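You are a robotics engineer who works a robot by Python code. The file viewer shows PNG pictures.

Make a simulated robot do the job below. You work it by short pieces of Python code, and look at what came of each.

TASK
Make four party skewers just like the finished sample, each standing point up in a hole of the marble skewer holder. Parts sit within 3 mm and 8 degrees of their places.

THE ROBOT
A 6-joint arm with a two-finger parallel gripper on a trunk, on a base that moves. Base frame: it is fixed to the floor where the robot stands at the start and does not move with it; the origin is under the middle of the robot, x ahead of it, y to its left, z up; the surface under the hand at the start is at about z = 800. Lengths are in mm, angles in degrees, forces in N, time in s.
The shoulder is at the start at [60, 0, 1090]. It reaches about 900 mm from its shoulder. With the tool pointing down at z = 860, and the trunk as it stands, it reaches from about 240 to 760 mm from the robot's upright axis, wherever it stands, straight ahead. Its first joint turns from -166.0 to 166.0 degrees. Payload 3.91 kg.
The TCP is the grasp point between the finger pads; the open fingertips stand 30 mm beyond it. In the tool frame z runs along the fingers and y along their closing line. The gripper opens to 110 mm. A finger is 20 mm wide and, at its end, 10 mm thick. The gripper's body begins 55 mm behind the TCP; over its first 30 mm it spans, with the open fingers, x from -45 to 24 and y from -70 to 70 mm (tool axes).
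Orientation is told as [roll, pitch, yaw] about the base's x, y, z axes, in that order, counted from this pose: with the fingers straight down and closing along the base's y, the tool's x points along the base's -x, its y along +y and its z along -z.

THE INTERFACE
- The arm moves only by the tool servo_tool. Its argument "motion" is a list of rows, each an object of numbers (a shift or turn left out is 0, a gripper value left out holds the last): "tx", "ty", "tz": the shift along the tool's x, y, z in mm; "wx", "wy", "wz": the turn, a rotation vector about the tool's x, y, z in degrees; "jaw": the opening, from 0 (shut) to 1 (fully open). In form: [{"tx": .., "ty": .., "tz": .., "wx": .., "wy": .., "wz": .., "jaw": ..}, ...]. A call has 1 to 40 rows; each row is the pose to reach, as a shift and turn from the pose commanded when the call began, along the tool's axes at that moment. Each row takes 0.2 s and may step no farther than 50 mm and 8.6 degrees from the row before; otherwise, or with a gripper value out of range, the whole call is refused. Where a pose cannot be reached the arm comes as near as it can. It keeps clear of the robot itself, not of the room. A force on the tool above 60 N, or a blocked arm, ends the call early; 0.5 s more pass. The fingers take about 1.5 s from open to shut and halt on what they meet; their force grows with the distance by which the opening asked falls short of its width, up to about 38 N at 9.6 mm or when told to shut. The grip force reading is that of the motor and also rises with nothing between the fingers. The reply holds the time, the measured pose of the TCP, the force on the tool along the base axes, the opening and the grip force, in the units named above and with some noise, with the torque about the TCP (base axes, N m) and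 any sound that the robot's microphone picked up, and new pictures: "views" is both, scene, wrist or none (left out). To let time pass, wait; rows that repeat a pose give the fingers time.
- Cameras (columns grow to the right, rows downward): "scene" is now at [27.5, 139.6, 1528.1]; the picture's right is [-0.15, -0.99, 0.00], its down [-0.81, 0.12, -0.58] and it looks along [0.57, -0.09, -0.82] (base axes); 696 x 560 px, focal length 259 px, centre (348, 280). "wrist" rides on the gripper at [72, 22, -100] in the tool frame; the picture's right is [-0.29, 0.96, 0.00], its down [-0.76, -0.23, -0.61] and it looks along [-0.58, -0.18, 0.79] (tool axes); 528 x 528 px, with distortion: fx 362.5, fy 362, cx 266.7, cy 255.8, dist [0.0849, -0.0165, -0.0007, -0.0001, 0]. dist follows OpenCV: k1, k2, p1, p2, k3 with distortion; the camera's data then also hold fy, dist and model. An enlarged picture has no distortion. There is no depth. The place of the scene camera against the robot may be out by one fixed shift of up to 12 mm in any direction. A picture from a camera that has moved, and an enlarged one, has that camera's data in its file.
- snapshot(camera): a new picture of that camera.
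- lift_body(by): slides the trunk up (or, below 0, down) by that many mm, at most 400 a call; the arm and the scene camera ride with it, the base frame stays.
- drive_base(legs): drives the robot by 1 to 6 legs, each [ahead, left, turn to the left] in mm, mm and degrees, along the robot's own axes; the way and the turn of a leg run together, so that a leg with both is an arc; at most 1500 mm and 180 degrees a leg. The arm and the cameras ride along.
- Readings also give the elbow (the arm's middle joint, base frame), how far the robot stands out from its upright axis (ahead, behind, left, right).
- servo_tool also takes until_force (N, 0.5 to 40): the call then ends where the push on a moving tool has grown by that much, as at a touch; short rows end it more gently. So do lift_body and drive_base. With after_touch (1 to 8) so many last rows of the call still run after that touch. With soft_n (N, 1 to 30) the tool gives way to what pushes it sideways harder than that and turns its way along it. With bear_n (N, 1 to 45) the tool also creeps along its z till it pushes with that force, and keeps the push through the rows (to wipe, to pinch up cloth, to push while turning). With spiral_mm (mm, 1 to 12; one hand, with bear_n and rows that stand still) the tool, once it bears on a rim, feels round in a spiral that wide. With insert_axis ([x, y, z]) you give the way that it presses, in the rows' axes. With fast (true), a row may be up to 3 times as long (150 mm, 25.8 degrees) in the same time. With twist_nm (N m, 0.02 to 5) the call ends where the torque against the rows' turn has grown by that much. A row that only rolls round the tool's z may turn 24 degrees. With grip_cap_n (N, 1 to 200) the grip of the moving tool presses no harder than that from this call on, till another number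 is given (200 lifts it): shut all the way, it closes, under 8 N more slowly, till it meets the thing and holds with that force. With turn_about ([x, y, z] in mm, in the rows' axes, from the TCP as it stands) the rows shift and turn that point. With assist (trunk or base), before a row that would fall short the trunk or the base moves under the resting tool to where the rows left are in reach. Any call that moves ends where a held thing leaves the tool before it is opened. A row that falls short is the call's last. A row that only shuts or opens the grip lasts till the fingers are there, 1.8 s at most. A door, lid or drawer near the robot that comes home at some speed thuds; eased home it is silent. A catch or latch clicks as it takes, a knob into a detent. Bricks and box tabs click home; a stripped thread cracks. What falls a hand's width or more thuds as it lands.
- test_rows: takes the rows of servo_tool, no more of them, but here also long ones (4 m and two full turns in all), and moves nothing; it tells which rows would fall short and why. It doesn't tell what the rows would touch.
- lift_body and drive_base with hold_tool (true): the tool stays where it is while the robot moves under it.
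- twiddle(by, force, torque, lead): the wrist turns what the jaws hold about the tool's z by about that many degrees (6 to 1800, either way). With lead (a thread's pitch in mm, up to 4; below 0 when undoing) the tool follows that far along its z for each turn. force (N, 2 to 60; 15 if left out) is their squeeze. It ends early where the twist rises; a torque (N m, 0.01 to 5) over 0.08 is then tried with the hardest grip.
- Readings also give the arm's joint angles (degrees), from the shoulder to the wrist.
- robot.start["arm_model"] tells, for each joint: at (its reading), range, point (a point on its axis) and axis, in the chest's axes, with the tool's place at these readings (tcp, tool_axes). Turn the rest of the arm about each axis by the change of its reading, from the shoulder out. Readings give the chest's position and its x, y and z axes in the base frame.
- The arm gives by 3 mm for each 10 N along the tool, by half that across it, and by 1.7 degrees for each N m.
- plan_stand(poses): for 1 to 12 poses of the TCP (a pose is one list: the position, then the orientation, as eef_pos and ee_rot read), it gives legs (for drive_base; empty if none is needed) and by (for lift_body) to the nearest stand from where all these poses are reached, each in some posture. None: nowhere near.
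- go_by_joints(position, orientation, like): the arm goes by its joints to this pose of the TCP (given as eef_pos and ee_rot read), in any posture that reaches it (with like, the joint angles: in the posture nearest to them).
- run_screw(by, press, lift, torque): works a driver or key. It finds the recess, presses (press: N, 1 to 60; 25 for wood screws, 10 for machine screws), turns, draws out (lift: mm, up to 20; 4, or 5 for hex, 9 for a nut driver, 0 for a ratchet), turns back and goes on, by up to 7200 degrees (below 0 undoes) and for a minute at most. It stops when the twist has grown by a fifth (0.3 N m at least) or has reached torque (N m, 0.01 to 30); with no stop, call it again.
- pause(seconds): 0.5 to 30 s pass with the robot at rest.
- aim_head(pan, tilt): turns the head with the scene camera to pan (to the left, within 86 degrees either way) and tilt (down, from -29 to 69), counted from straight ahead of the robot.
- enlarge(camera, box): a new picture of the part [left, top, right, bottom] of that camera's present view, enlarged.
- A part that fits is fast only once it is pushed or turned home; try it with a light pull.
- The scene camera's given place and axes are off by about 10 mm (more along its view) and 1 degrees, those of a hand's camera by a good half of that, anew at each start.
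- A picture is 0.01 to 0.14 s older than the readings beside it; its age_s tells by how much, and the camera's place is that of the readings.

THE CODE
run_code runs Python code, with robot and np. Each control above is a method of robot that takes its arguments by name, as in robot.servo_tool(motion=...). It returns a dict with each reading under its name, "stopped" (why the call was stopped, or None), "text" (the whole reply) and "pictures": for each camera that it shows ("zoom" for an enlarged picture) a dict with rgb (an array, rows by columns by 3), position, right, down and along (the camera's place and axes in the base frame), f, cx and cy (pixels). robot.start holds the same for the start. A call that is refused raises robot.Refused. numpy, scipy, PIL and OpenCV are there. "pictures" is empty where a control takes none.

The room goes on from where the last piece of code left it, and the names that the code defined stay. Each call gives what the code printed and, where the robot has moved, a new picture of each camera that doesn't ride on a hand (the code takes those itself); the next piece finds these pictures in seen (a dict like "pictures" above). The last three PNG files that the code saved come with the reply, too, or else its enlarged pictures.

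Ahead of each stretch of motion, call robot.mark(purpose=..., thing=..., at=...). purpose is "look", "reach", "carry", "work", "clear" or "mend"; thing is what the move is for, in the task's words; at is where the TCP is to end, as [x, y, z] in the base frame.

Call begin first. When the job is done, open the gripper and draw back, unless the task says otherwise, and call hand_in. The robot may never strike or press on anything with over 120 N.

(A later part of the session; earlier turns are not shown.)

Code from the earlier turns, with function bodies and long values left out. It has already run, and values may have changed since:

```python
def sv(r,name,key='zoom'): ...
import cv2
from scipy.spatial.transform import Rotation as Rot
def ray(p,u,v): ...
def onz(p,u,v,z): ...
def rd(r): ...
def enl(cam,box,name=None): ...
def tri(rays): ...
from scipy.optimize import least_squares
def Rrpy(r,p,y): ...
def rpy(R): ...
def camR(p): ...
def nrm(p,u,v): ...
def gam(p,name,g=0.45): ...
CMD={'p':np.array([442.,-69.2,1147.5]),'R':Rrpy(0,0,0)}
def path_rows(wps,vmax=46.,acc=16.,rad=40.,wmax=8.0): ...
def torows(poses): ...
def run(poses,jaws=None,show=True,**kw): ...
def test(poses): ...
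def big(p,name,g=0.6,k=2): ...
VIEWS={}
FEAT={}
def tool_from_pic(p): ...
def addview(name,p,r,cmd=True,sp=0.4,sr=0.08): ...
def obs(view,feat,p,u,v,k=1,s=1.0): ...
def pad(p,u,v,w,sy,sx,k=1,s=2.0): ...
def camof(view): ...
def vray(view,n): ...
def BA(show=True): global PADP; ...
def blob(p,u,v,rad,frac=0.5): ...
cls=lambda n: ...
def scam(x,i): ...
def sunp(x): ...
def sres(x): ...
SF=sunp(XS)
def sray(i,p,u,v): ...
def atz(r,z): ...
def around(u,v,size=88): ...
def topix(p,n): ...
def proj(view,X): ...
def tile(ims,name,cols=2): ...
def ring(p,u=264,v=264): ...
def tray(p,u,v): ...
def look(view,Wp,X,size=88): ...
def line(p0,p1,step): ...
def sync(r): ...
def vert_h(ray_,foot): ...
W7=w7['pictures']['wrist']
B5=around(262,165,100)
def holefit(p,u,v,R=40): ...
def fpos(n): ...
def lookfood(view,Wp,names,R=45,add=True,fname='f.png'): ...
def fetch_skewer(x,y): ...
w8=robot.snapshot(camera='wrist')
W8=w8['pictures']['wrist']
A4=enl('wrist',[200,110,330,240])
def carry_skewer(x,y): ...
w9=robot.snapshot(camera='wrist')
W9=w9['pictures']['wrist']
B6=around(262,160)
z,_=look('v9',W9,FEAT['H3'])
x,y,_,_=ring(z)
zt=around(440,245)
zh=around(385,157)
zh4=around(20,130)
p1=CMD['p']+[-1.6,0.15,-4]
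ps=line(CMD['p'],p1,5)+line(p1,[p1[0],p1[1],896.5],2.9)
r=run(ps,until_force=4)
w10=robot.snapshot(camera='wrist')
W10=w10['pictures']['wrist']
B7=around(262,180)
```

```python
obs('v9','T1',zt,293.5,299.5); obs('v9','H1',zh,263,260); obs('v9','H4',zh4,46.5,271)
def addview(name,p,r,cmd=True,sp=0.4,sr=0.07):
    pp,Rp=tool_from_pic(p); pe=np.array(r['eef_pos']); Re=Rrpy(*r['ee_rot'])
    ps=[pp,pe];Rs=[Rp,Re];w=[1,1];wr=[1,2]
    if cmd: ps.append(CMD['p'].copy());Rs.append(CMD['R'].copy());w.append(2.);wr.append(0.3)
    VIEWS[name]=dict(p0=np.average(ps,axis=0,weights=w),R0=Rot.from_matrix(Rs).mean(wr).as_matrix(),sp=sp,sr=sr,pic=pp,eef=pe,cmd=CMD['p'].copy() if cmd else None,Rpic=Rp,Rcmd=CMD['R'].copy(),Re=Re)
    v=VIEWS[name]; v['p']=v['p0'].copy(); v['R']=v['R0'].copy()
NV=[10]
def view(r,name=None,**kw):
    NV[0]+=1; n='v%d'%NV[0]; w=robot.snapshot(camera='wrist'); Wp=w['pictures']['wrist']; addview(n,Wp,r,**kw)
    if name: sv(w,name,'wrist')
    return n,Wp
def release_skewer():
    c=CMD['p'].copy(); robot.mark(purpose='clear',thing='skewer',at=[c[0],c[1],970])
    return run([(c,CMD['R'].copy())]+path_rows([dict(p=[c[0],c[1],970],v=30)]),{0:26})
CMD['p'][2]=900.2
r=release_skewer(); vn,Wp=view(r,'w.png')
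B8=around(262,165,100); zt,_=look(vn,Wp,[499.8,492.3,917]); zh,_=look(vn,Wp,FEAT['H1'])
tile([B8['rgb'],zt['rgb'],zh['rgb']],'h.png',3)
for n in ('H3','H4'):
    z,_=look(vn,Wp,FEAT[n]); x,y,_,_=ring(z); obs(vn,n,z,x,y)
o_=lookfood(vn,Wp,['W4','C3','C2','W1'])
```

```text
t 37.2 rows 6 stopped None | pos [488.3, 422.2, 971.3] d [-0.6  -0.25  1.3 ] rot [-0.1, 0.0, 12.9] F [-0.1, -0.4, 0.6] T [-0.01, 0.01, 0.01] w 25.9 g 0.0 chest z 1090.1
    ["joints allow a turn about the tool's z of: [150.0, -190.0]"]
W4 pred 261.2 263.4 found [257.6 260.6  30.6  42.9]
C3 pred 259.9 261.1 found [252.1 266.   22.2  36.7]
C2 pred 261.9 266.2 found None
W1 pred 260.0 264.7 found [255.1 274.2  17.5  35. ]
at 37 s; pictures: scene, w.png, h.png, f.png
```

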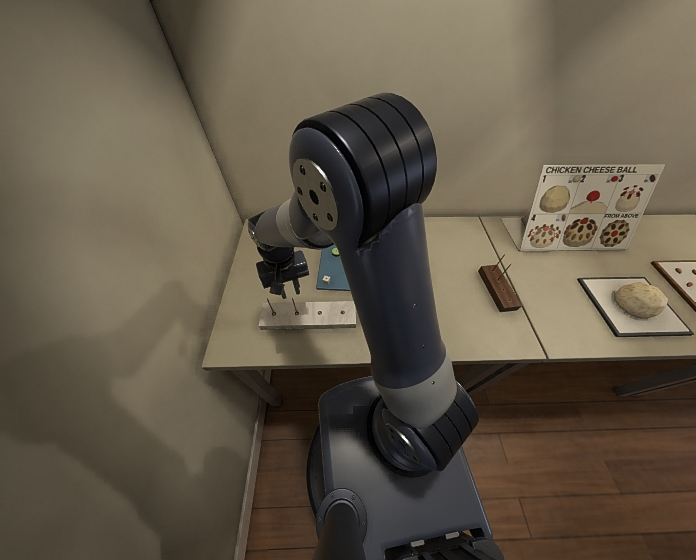

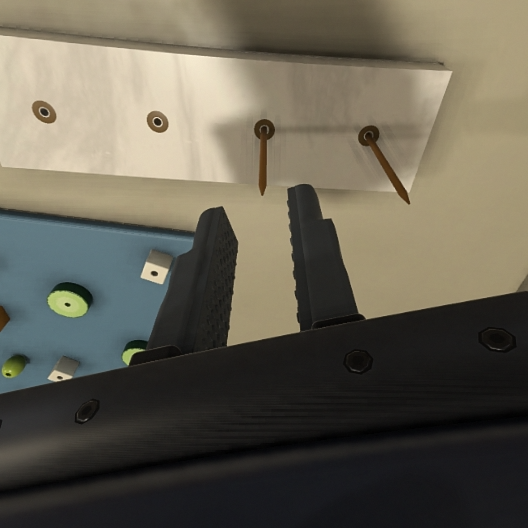

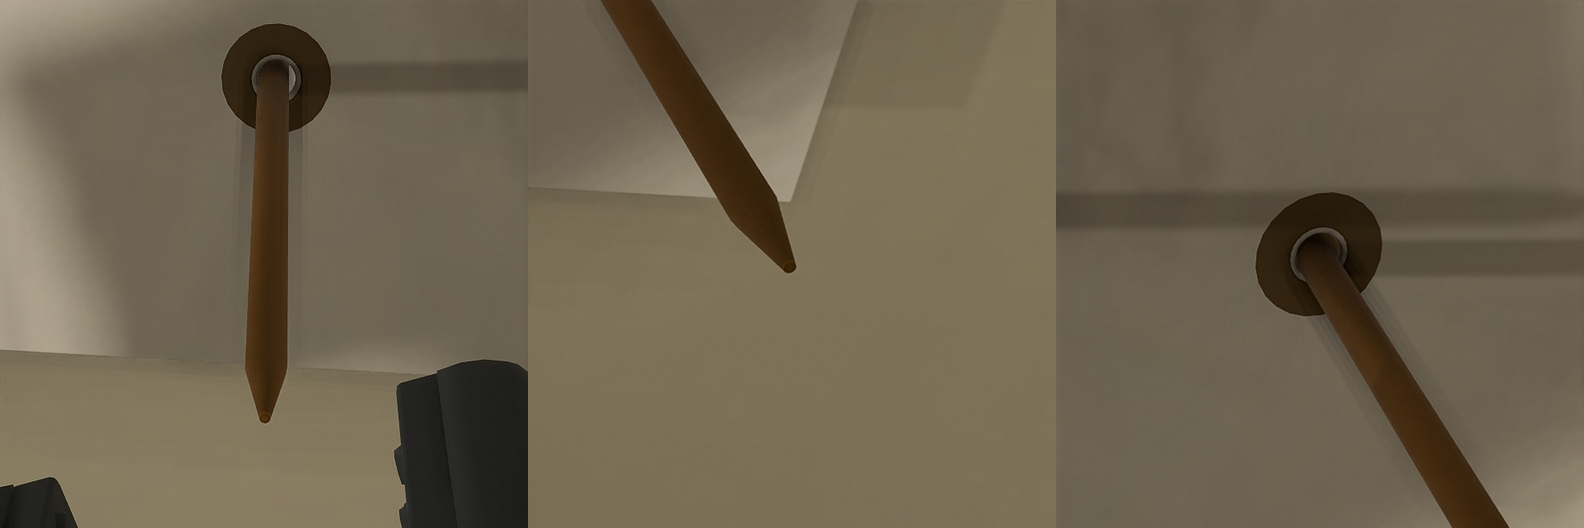

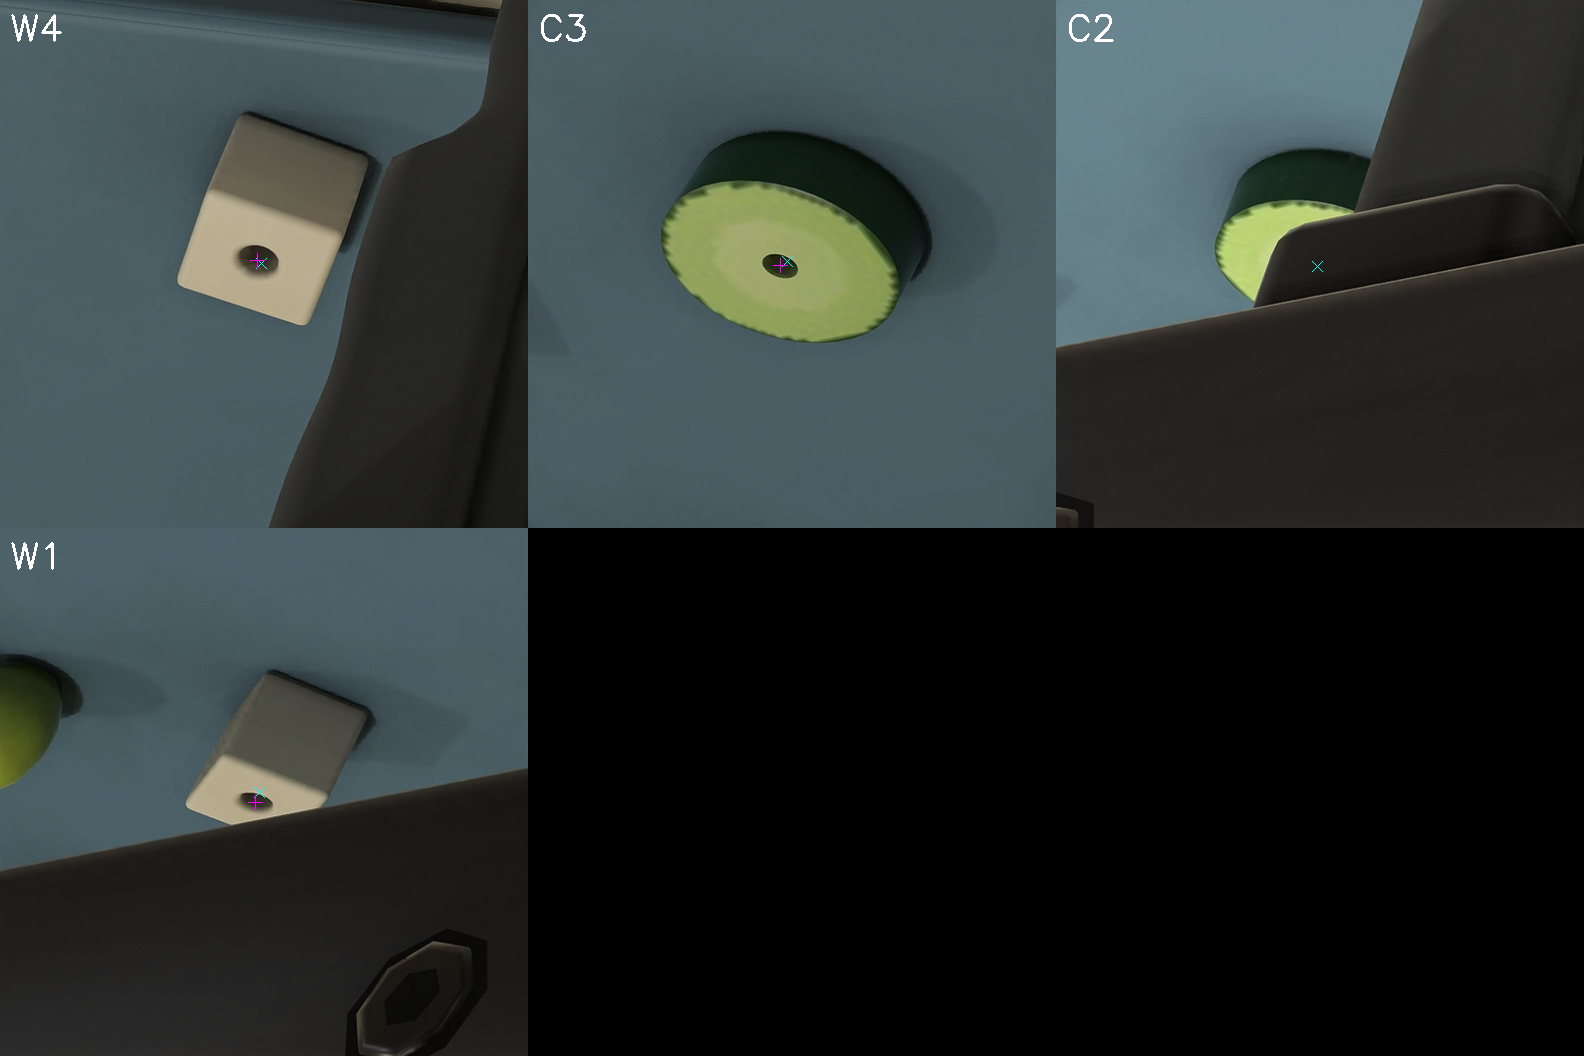

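```python
obs(vn,'H2',B8,276,78); obs(vn,'T2',B8,265,417); obs(vn,'T1',zt,261.5,266); obs(vn,'H1',zh,263,254.5)
BA()
for n in ('H1','H2','H3','H4','T1','W4','C3','rh1','rh2','rh3','rh4'): print(n,FEAT[n])
print(atz(vray(vn,nrm(B8,265,417)),FEAT['T1'][2]))
r=fetch_skewer(514.4,-251.0)
vn,Wp=view(r)
A5=enl('wrist',[200,110,330,240]); big(A5,'a5.png',0.55,1)
```

```text
mount rot [-0.01  0.17 -0.34] +- [0.14 0.12 0.1 ] t [  76.11   25.   -101.59] +- [0.42 0.35 0.6 ] pad [ 0.79  9.87 30.01] rms 0.37 0.65
  v8 p [ 475.01 -250.59  899.12] -prior [0.19 0.68 0.06] -cmd [ 0.41 -0.69  0.12] rpy [ 0.02 -0.01 12.91]
  v9 p [491.18 422.2  929.44] -prior [ 0.2  -0.2  -0.21] -cmd [ 0.68 -0.1   0.44] rpy [-0.05 -0.07 12.89]
  v11 p [489.09 422.58 970.54] -prior [0.38 0.24 0.06] -cmd [0.19 0.13 0.54] rpy [-0.12  0.   12.91]
H1 [499.64 492.45 825.84]
H2 [490.87 422.62 825.84]
H3 [482.08 352.83 825.84]
H4 [473.3  283.06 825.84]
T1 [500.   492.13 917.33]
W4 [607.6  319.33 829.82]
C3 [647.32 225.59 821.49]
rh1 [ 433.74 -249.65  831.8 ]
rh2 [ 473.48 -250.56  831.8 ]
rh3 [ 513.12 -251.28  831.8 ]
rh4 [ 552.64 -251.91  831.8 ]
[490.75 422.44 917.33]
t 43.1 rows 22 stopped None | pos [514.6, -252.4, 900.7] d [ 0.2 -1.4  1.7] rot [0.3, 0.2, 12.9] F [0.1, 0.7, -0.3] T [0.0, -0.01, 0.02] w 2.8 g 38.4 chest z 1090.7
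    ["joints allow a turn about the tool's z of: [230.0, -110.0]"]
at 43 s; pictures: scene, a5.png
```

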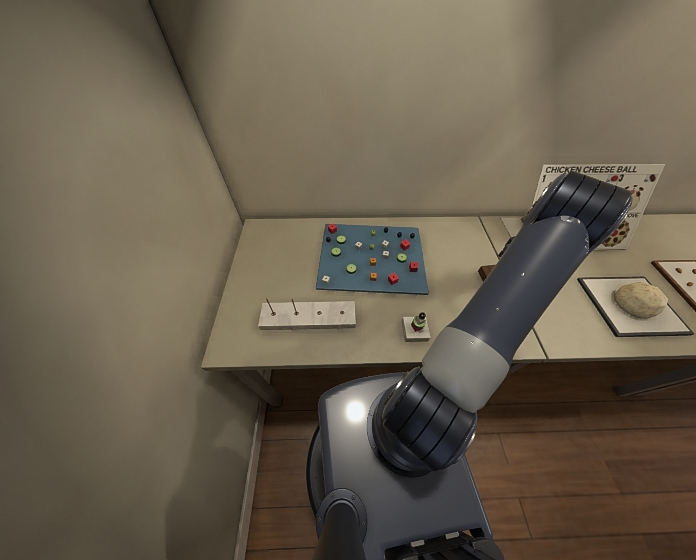

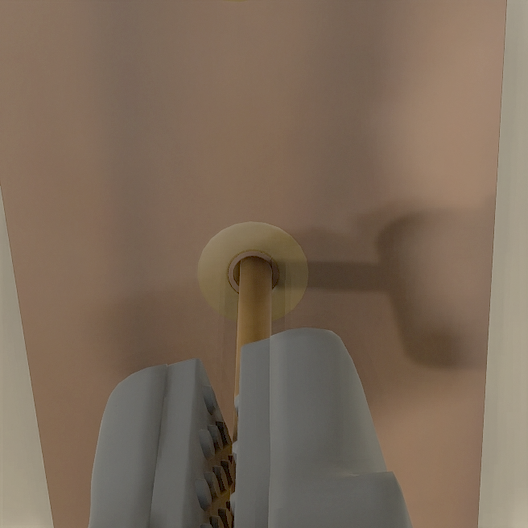

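```python
obs(vn,'rh3',A5,253.5,272.5)
r=carry_skewer(479.8,352.7)
vn,Wp=view(r)
B6=around(262,160); big(B6,'b6.png',0.6)
def tipfit(p,uv,base_uv,R=60):
    """sphere centre at a skewer's point: extreme brown pixel along the shaft, less the sphere radius"""
    a=cv2.GaussianBlur(p['rgb'].astype(np.float32),(0,0),0.7); s=(a[...,0]-a[...,2])/(a[...,0]+a[...,2]+1); s2=(a[...,0]-a[...,1])/(a[...,0]+a[...,1]+1)
    m=((s>0.4)&(s2>0.13)).astype(np.uint8); n,lab,st,_=cv2.connectedComponentsWithStats(m)
    yy,xx=np.nonzero(m); d=np.hypot(xx-uv[0],yy-uv[1]); ok=st[lab[yy,xx],4]>300
    if not ok.any() or d[ok].min()>R: return None
    L=lab[yy[ok],xx[ok]][np.argmin(d[ok])]; yy,xx=np.nonzero(lab==L); P=np.column_stack([xx,yy])+.5
    a_=np.array(uv)-np.array(base_uv); a_/=np.linalg.norm(a_); t=P@a_; b_=np.array([-a_[1],a_[0]])
    return P,a_,b_,t
def looktips(vn,Wp,names,fname='t.png',add=True):
    ims=[];out={}
    for n in names:
        X=FEAT[n] if n in FEAT else np.append(FEAT['H'+n[1]][:2],FEAT['T1'][2])
        z,_=look(vn,Wp,X); uv=topix(z,proj(vn,X)); q=tipfit(z,uv,topix(z,proj(vn,X-[0,0,10])))
        im=z['rgb'].copy(); im=(255*(im/255.)**0.7).astype(np.uint8); cv2.putText(im,n,(10,40),0,1.2,(255,255,255),2)
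        if q is not None:
            P,a_,b_,t=q; o,Rc=camof(vn); rr=0.5*z['f']/(Rc.T@(X-o))[2]
            tt=t.max()+0.5-rr; sel=np.abs(t-tt)<rr*0.6; c=tt*a_+(P[sel]@b_).mean()*b_
            cv2.circle(im,(int(c[0]),int(c[1])),int(rr*2.2),(255,0,255),1); print(n,'pred',uv,'found',c)
            if add: obs(vn,n,z,c[0],c[1],s=1.5)
            out[n]=nrm(z,*c)
        ims.append(im[132:396,132:396] if False else im)
    tile(ims,fname,min(3,len(ims))); return out
o_=looktips(vn,Wp,['T2'])
z,_=look(vn,Wp,FEAT['H4']); x,y,_,_=ring(z); obs(vn,'H4',z,x,y)
o_=lookfood(vn,Wp,['C3','O2'])
```

```text
t 48.0 rows 22 stopped None | pos [480.4, 352.9, 929.1] d [0.6 0.2 0.1] rot [0.3, 0.3, 12.9] F [-0.4, 0.2, 0.2] T [-0.02, -0.02, 0.04] w 2.9 g 23.6 chest z 1089.5
    ["joints allow a turn about the tool's z of: [160.0, -180.0]"]
T2 pred [266.42 263.32] found [282.31 255.24]
C3 pred 259.7 266.4 found [263.9 264.1  23.   38.3]
O2 pred 129.6 260.2 found [110.7 263.1  28.4  53.3]
at 48 s; pictures: scene, b6.png, t.png, f.png
```

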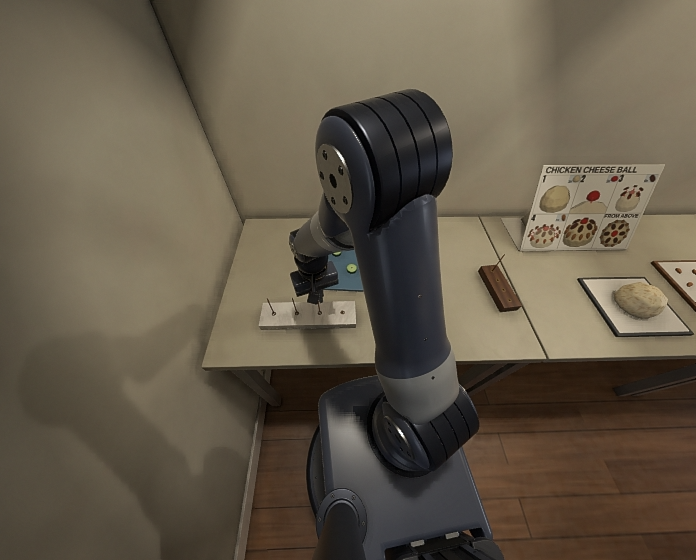

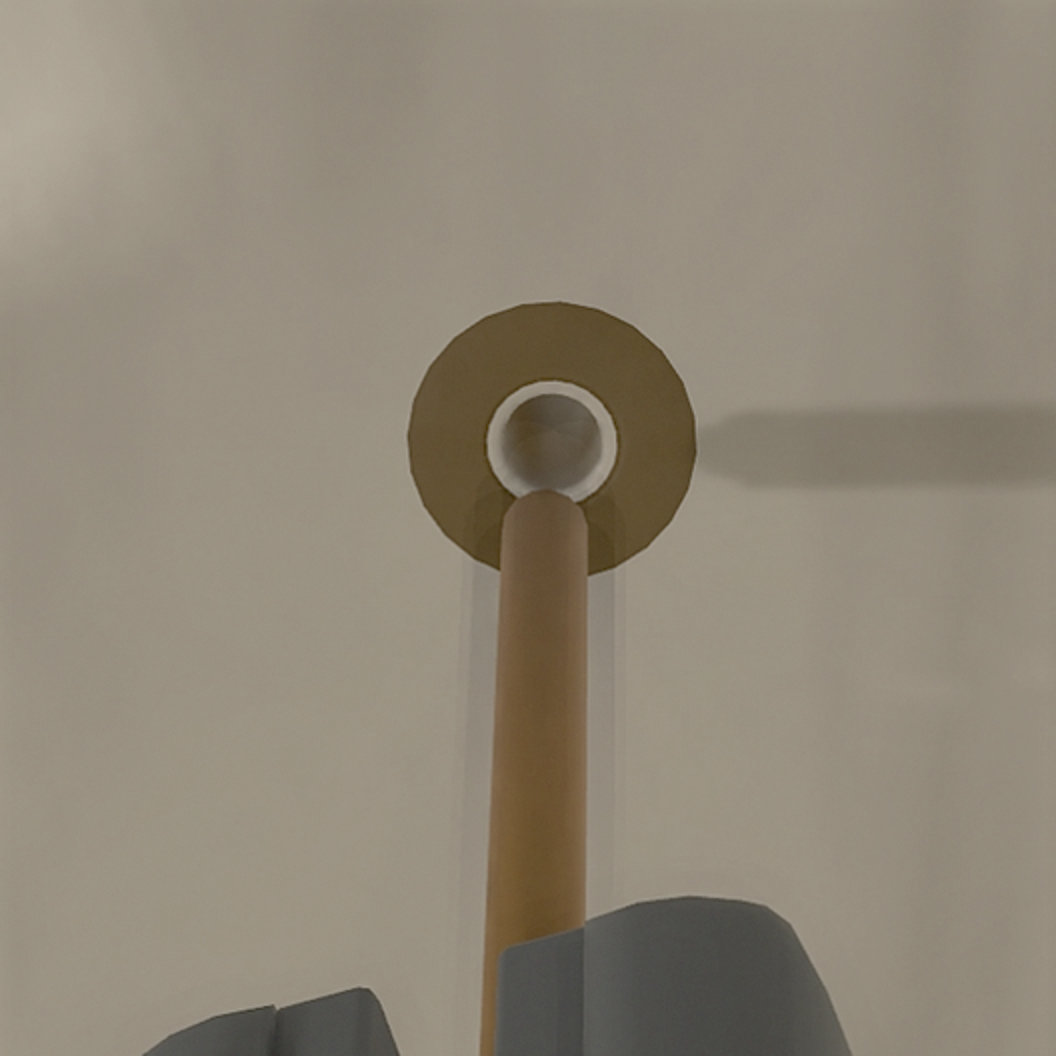

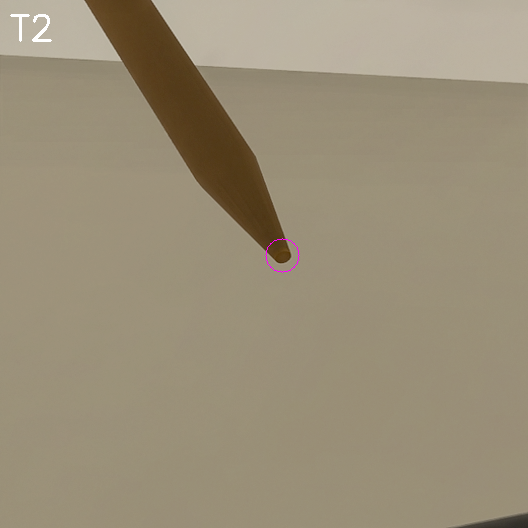

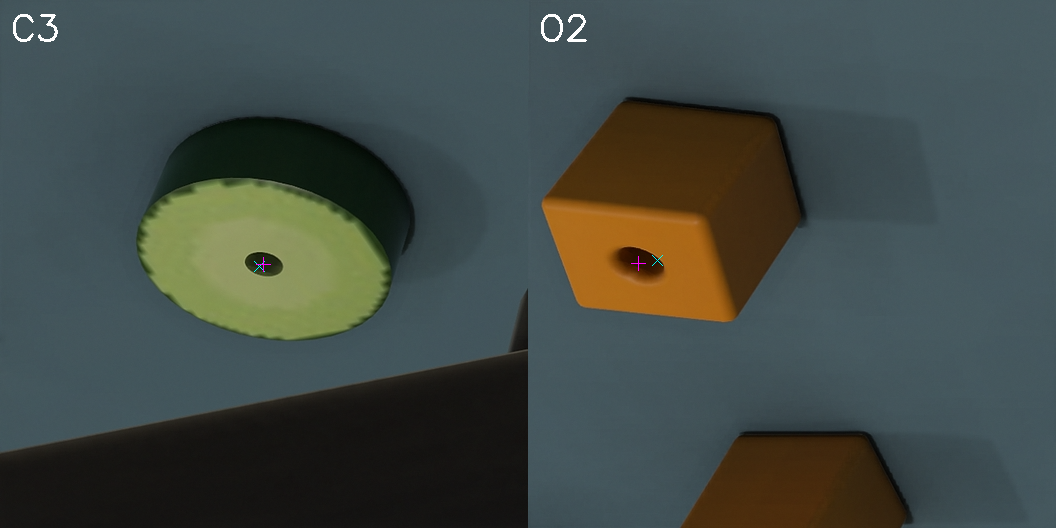

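```python
obs(vn,'H3',B6,552,440,k=2)
def insert_skewer(dx,dy):
    p1=CMD['p']+[dx,dy,-5]
    ps=line(CMD['p'],p1,6)+line(p1,[p1[0],p1[1],896.5],3.1)
    r=run(ps,until_force=4)
    w=robot.snapshot(camera='wrist')['pictures']['wrist']; zz=(tool_from_pic(w)[0][2]+r['eef_pos'][2])/2
    if r['stopped']: CMD['p'][2]=zz-0.3
    print('z',zz); return r,zz
r,zz=insert_skewer(-0.15,0.25)
B7=around(262,180)
if zz<901.8:
    r=release_skewer(); vn,Wp=view(r,'w.png')
    o_=looktips(vn,Wp,['T3','T2','T1'])
    z,_=look(vn,Wp,FEAT['H4']); x,y,_,_=ring(z); obs(vn,'H4',z,x,y)
    o_=lookfood(vn,Wp,['C3','O2','O1','G2','W1'])
else: big(B7,'b7.png',0.6,1)
```

```text
t 50.8 rows 10 stopped stopped in row 10: the force on the tool changed by as much as was asked; the commanded pose now lies on the row's line, as far along as the tool got | pos [481.0, 352.1, 898.3] d [ 1.35 -0.85  1.8 ] rot [0.3, 0.3, 12.9] F [-0.1, 0.6, -0.1] T [0.06, 0.01, 0.01] w 2.9 g 23.6 chest z 1089.5
    ["joints allow a turn about the tool's z of: [160.0, -180.0]", "stopped in row 10: the force on the tool changed by as much as was asked; the commanded pose now lies on the row's line, as far along as the tool got"]
z 898.2265761736068
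t 53.2 rows 6 stopped None | pos [480.5, 353.2, 970.9] d [0.85 0.25 0.9 ] rot [0.3, 0.3, 12.9] F [0.2, -0.7, -0.6] T [0.02, 0.03, -0.01] w 25.8 g 0.0 chest z 1089.5
    ["joints allow a turn about the tool's z of: [160.0, -180.0]"]
T3 pred [263.54 265.08] found [318.84 255.73]
T2 pred [265.79 263.15] found [271.47 259.62]
C3 pred 260.5 263.8 found [265.7 262.1  22.9  34.4]
O2 pred 258.2 261.2 found [244.5 264.   28.3  46.8]
O1 pred 262.5 263.1 found [251.9 268.9  22.6  40.8]
at 53 s; pictures: scene, w.png, t.png, f.png
```

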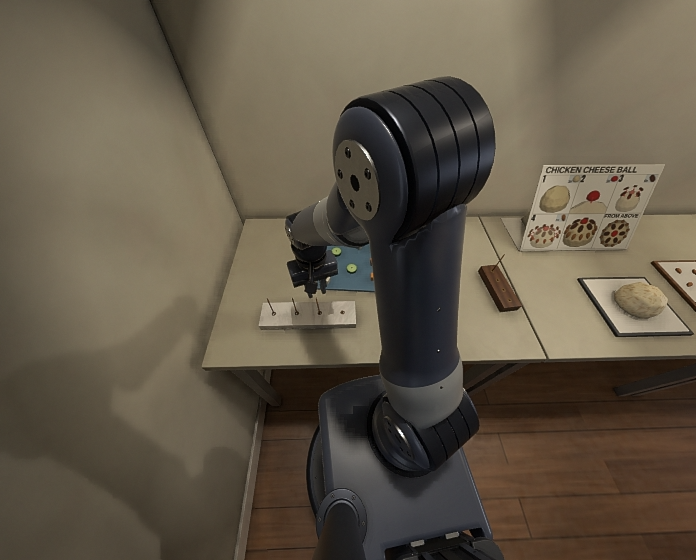

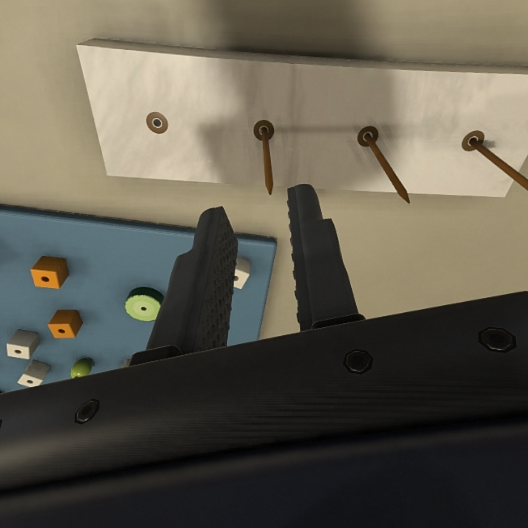

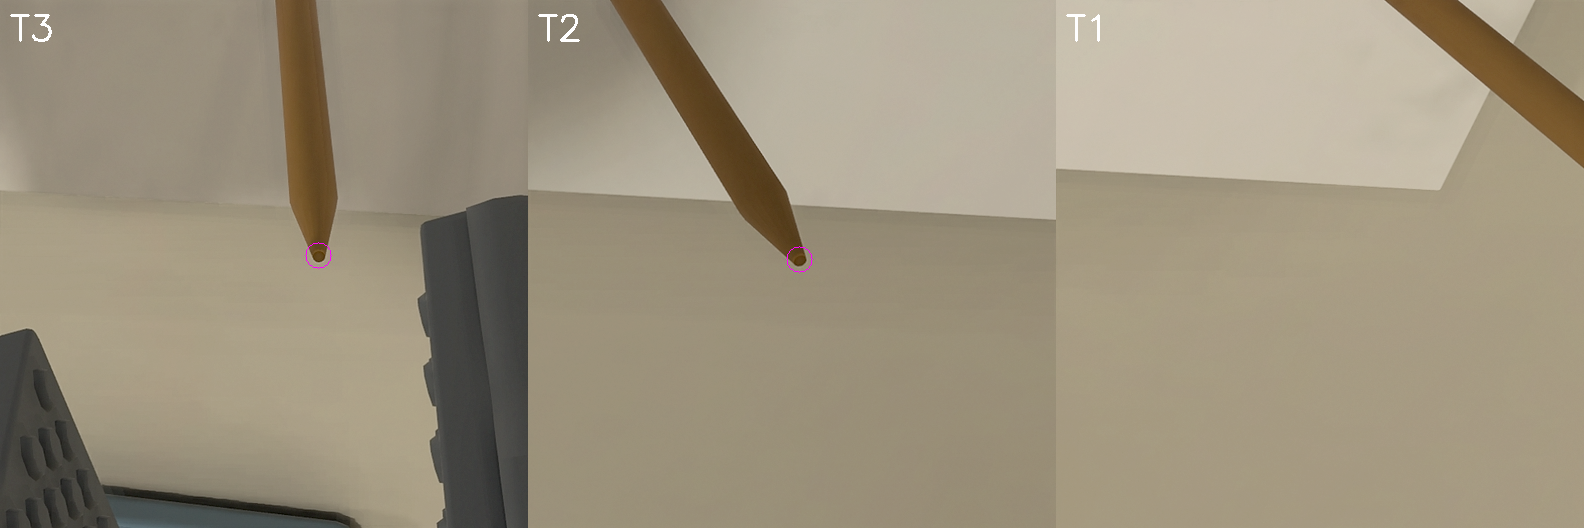

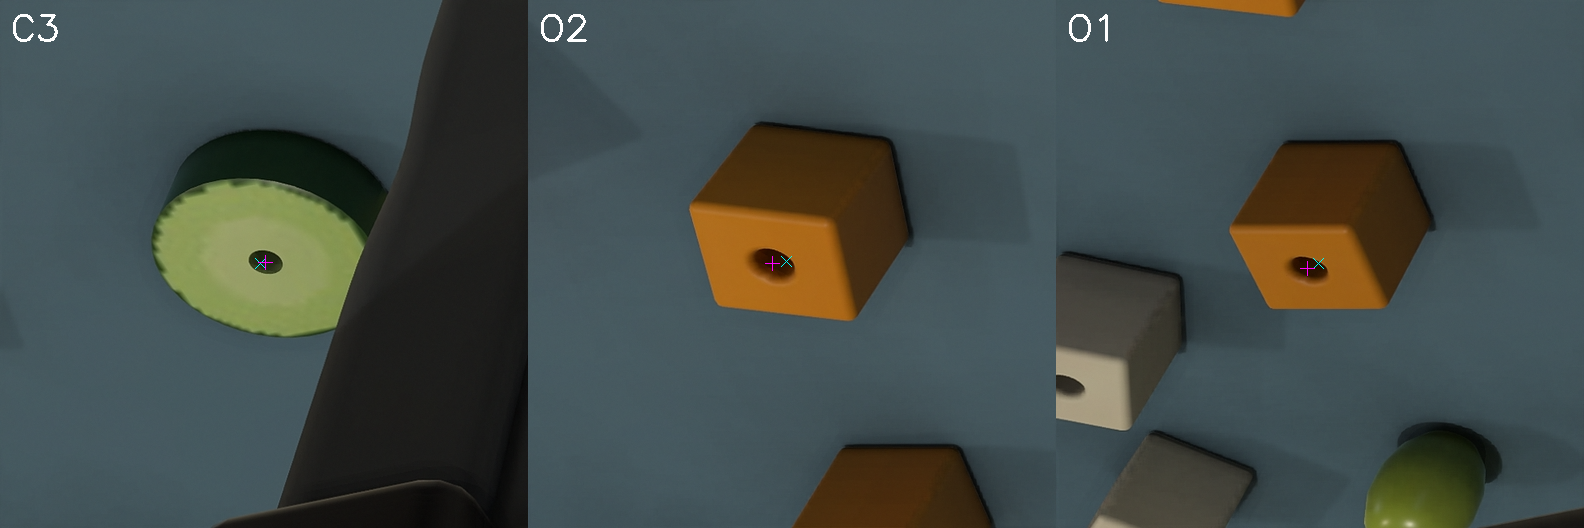

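```python
def onplane(vn,p,P,z):
    o,R=camof(vn); n=np.column_stack([(P[:,0]-p['cx'])/p['f'],(P[:,1]-p['cy'])/p['f'],np.ones(len(P))]); d=n@R.T
    return o+d*((z-o[2])/d[:,2])[:,None]
def lookring(vn,Wp,n):
    uv=topix(Wp,proj(vn,FEAT[n]))
    if not(15<uv[0]<513 and 15<uv[1]<513): return
    p=around(*uv); a=cv2.GaussianBlur(p['rgb'].astype(np.float32),(0,0),1.0); s=(a[...,0]-a[...,2])/(a[...,0]+a[...,2]+1)
    m=(s>np.median(s)+0.07).astype(np.uint8); cs,_=cv2.findContours(m,cv2.RETR_EXTERNAL,cv2.CHAIN_APPROX_NONE)
    P=np.vstack([c[:,0] for c in cs])+.5; X=onplane(vn,p,P,FEAT[n][2])[:,:2]; c=FEAT[n][:2].copy(); rr=6.5
    for tol in (2.5,1.2,0.5,0.25):
        k=np.abs(np.linalg.norm(X-c,axis=1)-rr)<tol
        if k.sum()<120: print(n,'no ring'); return
        q=least_squares(lambda q:np.linalg.norm(X[k]-q[:2],axis=1)-q[2],[*c,rr],loss='cauchy',f_scale=0.1).x; c=q[:2]; rr=q[2]
    u,v=topix(p,proj(vn,[*c,FEAT[n][2]])); obs(vn,n,p,u,v); print(n,'ring d',c-FEAT[n][:2],'r',round(rr,2),k.sum())
for n in ('H3','H2','H1'): lookring(vn,Wp,n)
for k,v in VIEWS.items():
    if k in('v0','v1'): continue
    v['R0']=v['Rcmd'].copy(); v['sr']=0.15
BA()
for k,v in VIEWS.items():
    if v['cmd'] is not None: print(k,'p-cmd',v['p']-v['cmd'],'pic-p',v['pic']-v['p'],'eef-p',v['eef']-v['p'],'rpy',rpy(v['R']),'pic',rpy(v['Rpic']))
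for n in ('H1','H2','H3','H4','T1','T2','W4','C3','O2','rh1','rh2','rh3','rh4'): print(n,FEAT[n])
```

```text
H3 ring d [-0.16  0.94] r 6.96 318
H2 ring d [-0.13  0.99] r 6.97 320
H1 ring d [-0.03  1.11] r 6.96 319
mount rot [-0.07  0.06 -0.3 ] +- [0.14 0.1  0.09] t [  76.13   25.34 -101.5 ] +- [0.42 0.3  0.6 ] pad [ 0.8   9.85 30.01] rms 0.36 0.67
  v12 p [ 514.25 -251.58  899.06] -prior [-0.67 -0.02 -0.27] -cmd [-0.15 -0.58  0.06] rpy [ 0.02  0.09 13.  ]
  v13 p [481.23 352.6  928.49] -prior [ 0.7  -0.39 -0.38] -cmd [ 1.43 -0.1  -0.51] rpy [ 0.16  0.06 12.96]
  v14 p [480.27 353.29 970.65] -prior [ 0.01 -0.03 -0.01] -cmd [0.62 0.34 0.65] rpy [ 0.11  0.19 12.97]
v2 p-cmd [0.16 0.07 0.25] pic-p [-0.01 -0.39  0.26] eef-p [0.24 0.23 0.15] rpy [ 0.11  0.06 12.92] pic [ 0.1   0.13 13.  ]
v3 p-cmd [ 0.09 -0.55  0.57] pic-p [ 0.77  0.93 -0.03] eef-p [-1.09  1.05  0.33] rpy [-0.14 -0.01 13.06] pic [ 0.04 -0.04 12.95]
v4 p-cmd [-0.38  0.92 -0.22] pic-p [ 1.54  0.54 -0.42] eef-p [ 0.78 -0.72 -0.38] rpy [-0.1  -0.02 13.  ] pic [-0.1  -0.02 12.9 ]
v5 p-cmd [0.2  0.84 0.32] pic-p [ 0.41  0.71 -1.71] eef-p [-0.39 -0.37  0.18] rpy [-0.18  0.01 12.95] pic [-0.14  0.04 12.98]
v7 p-cmd [ 0.24 -0.29  0.1 ] pic-p [-0.09 -0.06 -0.6 ] eef-p [0.07 0.31 1.7 ] rpy [ 0.05 -0.04 13.01] pic [-0.08  0.1  12.89]
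v8 p-cmd [ 0.62 -0.87  0.21] pic-p [-0.06 -0.92 -0.93] eef-p [-0.52 -1.43  0.69] rpy [ 0.06 -0.08 13.  ] pic [-0.01  0.02 12.83]
v9 p-cmd [0.63 0.12 0.54] pic-p [0.52 0.18 0.38] eef-p [-0.33 -0.12  0.46] rpy [-0.02 -0.11 12.96] pic [-0.11 -0.07 12.85]
v11 p-cmd [-0.01  0.3   0.55] pic-p [-0.15 -0.5   0.1 ] eef-p [-0.59 -0.55  0.75] rpy [-0.07 -0.07 12.99] pic [-0.18  0.02 12.92]
v12 p-cmd [-0.15 -0.58  0.06] pic-p [ 2.03 -0.27 -0.44] eef-p [ 0.35 -0.82  1.64] rpy [ 0.02  0.09 13.  ] pic [ 0.2   0.08 12.99]
v13 p-cmd [ 1.43 -0.1  -0.51] pic-p [ 0.9   1.06 -0.13] eef-p [-0.83  0.3   0.61] rpy [ 0.16  0.06 12.96] pic [ 0.11  0.07 12.96]
v14 p-cmd [0.62 0.34 0.65] pic-p [0.98 0.89 1.09] eef-p [ 0.23 -0.09  0.25] rpy [ 0.11  0.19 12.97] pic [ 0.23  0.14 12.84]
H1 [499.5  492.48 826.52]
H2 [490.71 422.87 826.52]
H3 [481.91 353.29 826.52]
H4 [473.13 283.67 826.52]
T1 [499.58 492.1  917.93]
T2 [490.43 422.67 917.68]
W4 [607.38 319.6  830.33]
C3 [646.82 226.16 822.47]
O2 [597.95 157.38 830.03]
rh1 [ 434.22 -249.73  831.49]
rh2 [ 474.   -250.74  831.5 ]
rh3 [ 513.89 -251.58  831.49]
rh4 [ 553.41 -252.3   831.49]
at 53 s; pictures: 129_zoom.png, 130_zoom.png, 131_zoom.png
```

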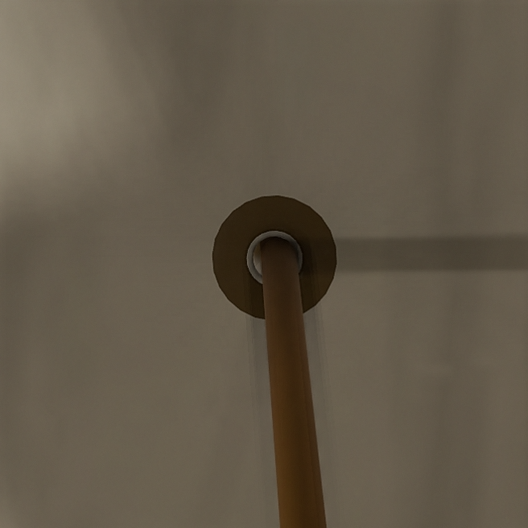

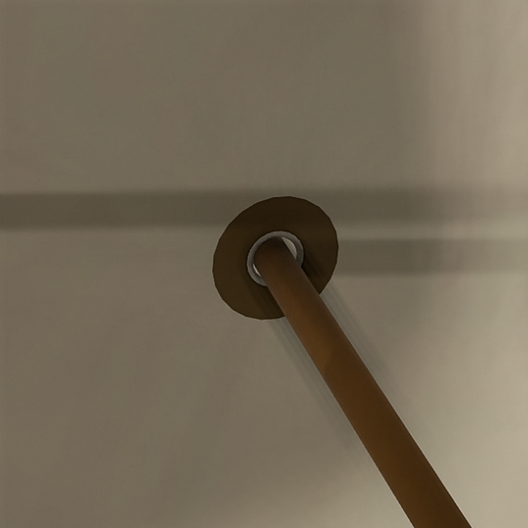

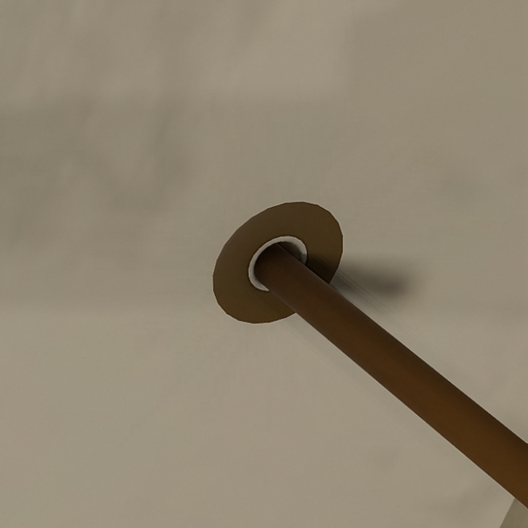

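```python
for k,v in VIEWS.items():
    if k in('v0','v1'): continue
    v['R0']=Rot.from_matrix([v['Rpic'],v.get('Re',v['Rpic']),v['Rcmd']]).mean([1,1,0.4]).as_matrix(); v['sr']=0.07
r=fetch_skewer(554.4,-251.9)
vn,Wp=view(r)
A5=enl('wrist',[200,110,330,240]); big(A5,'a5.png',0.55,1)
if 2<r['gripper_width']<5:
    r=carry_skewer(471.2,283.4)
    vn,Wp=view(r)
    B6=around(262,160); big(B6,'b6.png',0.6)
    o_=looktips(vn,Wp,['T3'])
    for n in ('H4','H3','H2'): lookring(vn,Wp,n)
```

```text
t 59.8 rows 21 stopped None | pos [553.5, -251.5, 899.2] d [-0.9  0.4  0.2] rot [0.2, 0.2, 12.9] F [-0.4, -1.5, 0.8] T [-0.02, 0.01, -0.02] w 3.1 g 23.4 chest z 1090.0
    ["joints allow a turn about the tool's z of: [230.0, -110.0]"]
t 64.9 rows 20 stopped None | pos [470.5, 284.1, 929.7] d [-0.7  0.7  0.7] rot [0.2, 0.2, 12.9] F [0.6, 0.1, 0.0] T [0.03, 0.01, 0.01] w 3.1 g 23.5 chest z 1089.8
    ["joints allow a turn about the tool's z of: [170.0, -170.0]"]
T3 pred [265.44 265.5 ] found [316.32 239.57]
H4 ring d [-1.01 -0.01] r 6.91 357
H3 ring d [-0.98 -0.36] r 6.91 364
H2 ring d [-0.91 -0.61] r 6.9 362
at 65 s; pictures: scene, a5.png, b6.png, t.png
```

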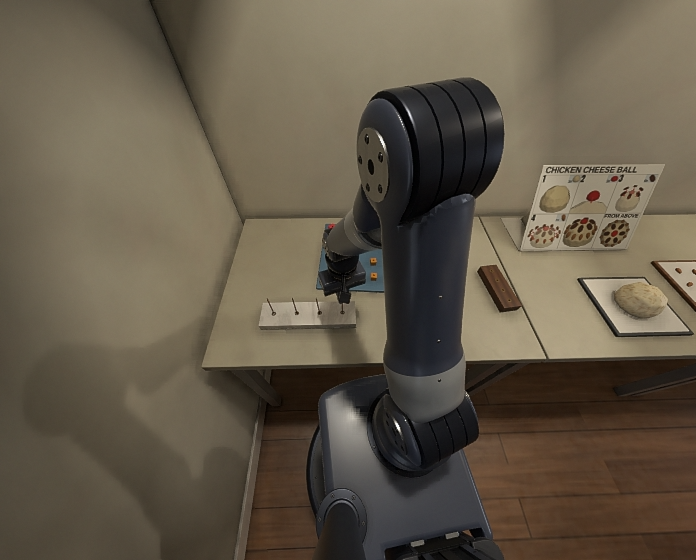

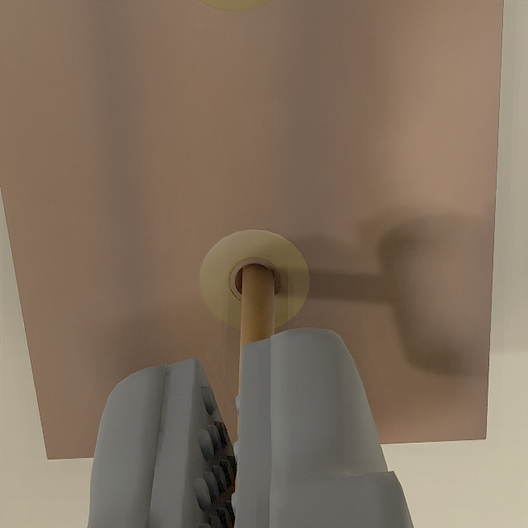

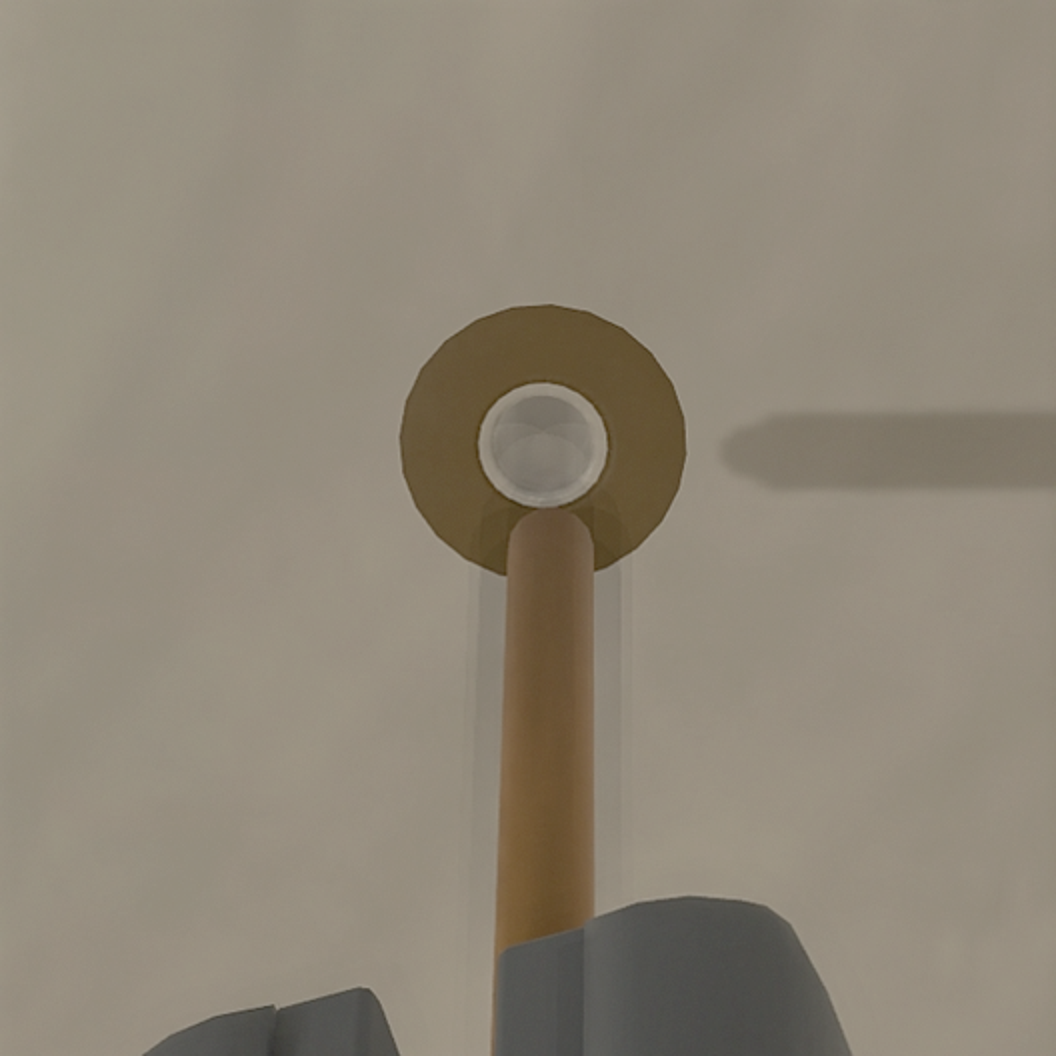

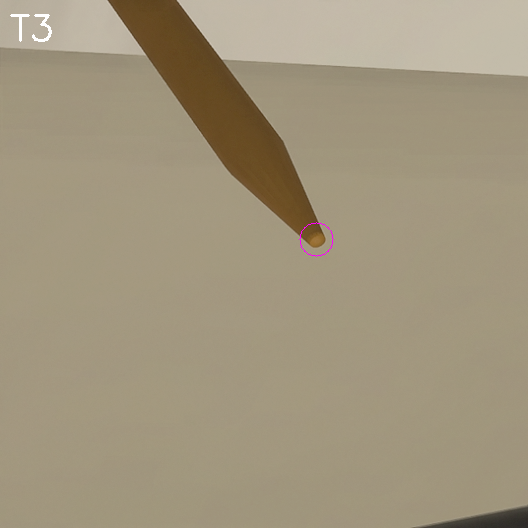

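```python
r,zz=insert_skewer(-0.15,-0.45)
B7=around(262,180)
if zz<901.8:
    r=release_skewer(); vn,Wp=view(r,'w.png')
    o_=looktips(vn,Wp,['T4','T3'])
    for n in ('H4','H3','H2'): lookring(vn,Wp,n)
    o_=lookfood(vn,Wp,['R4','O2','O1','W3','C4','R3','W4'])
    BA()
    for n in ('H1','H2','H3','H4','T1','T2','T3','W4','C3','O2'): print(n,FEAT[n])
else: big(B7,'b7.png',0.6,1)
```

```text
t 67.7 rows 10 stopped stopped in row 10: the force on the tool changed by as much as was asked; the commanded pose now lies on the row's line, as far along as the tool got | pos [472.7, 283.2, 899.9] d [1.65 0.25 3.4 ] rot [0.3, 0.2, 12.9] F [-0.8, 1.6, 2.0] T [0.09, 0.04, -0.02] w 3.1 g 23.3 chest z 1089.8
    ["joints allow a turn about the tool's z of: [170.0, -170.0]", "stopped in row 10: the force on the tool changed by as much as was asked; the commanded pose now lies on the row's line, as far along as the tool got"]
z 898.9022030131296
t 69.5 rows 6 stopped None | pos [470.8, 283.7, 970.9] d [-0.25  0.75  0.9 ] rot [0.3, 0.3, 12.9] F [-0.4, -0.9, -0.6] T [0.0, 0.04, 0.01] w 25.7 g 0.1 chest z 1089.8
    ["joints allow a turn about the tool's z of: [170.0, -170.0]"]
T4 pred [265.29 260.64] found [272.08 243.69]
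T3 pred [268.97 264.48] found [322.5 251.2]
H4 ring d [-0.47  0.71] r 6.94 318
H3 ring d [-0.46  0.64] r 6.94 321
H2 ring d [-0.41  0.7 ] r 6.92 318
R4 pred 258.7 265.4 found [237.9 266.8  30.2  49.3]
O2 pred 260.0 262.2 found [265.8 256.   29.1  43. ]
O1 pred 261.6 265.8 found [251.4 270.6  22.9  38.2]
W3 pred 258.7 263.6 found [245.4 270.3  20.3  37.4]
C4 pred 206.3 263.3 found [189.  268.7  19.1  34.8]
W4 pred 267.0 263.3 found None
mount rot [-0.09  0.07 -0.24] +- [0.13 0.07 0.07] t [  76.19   25.29 -101.48] +- [0.4  0.24 0.59] pad [ 0.8   9.84 30.  ] rms 0.36 0.71
  v14 p [480.14 353.21 970.51] -prior [-0.12 -0.11 -0.15] -cmd [0.49 0.26 0.51] rpy [ 0.18  0.24 12.91]
  v16 p [471.48 283.79 929.7 ] -prior [0.32 0.29 0.6 ] -cmd [0.28 0.39 0.7 ] rpy [ 0.14  0.13 12.92]
  v17 p [471.11 283.17 970.25] -prior [ 0.02 -0.39 -0.09] -cmd [0.06 0.22 0.25] rpy [ 0.22  0.22 12.93]
H1 [499.36 492.43 826.84]
H2 [490.46 422.93 826.84]
H3 [481.54 353.45 826.83]
H4 [472.64 284.   826.84]
T1 [499.65 492.15 917.88]
T2 [490.4  422.7  917.61]
T3 [481.38 357.1  917.35]
W4 [606.63 319.69 830.8 ]
C3 [645.57 226.54 823.  ]
O2 [596.4  158.4  830.69]
at 70 s; pictures: scene, w.png, t.png, f.png
```

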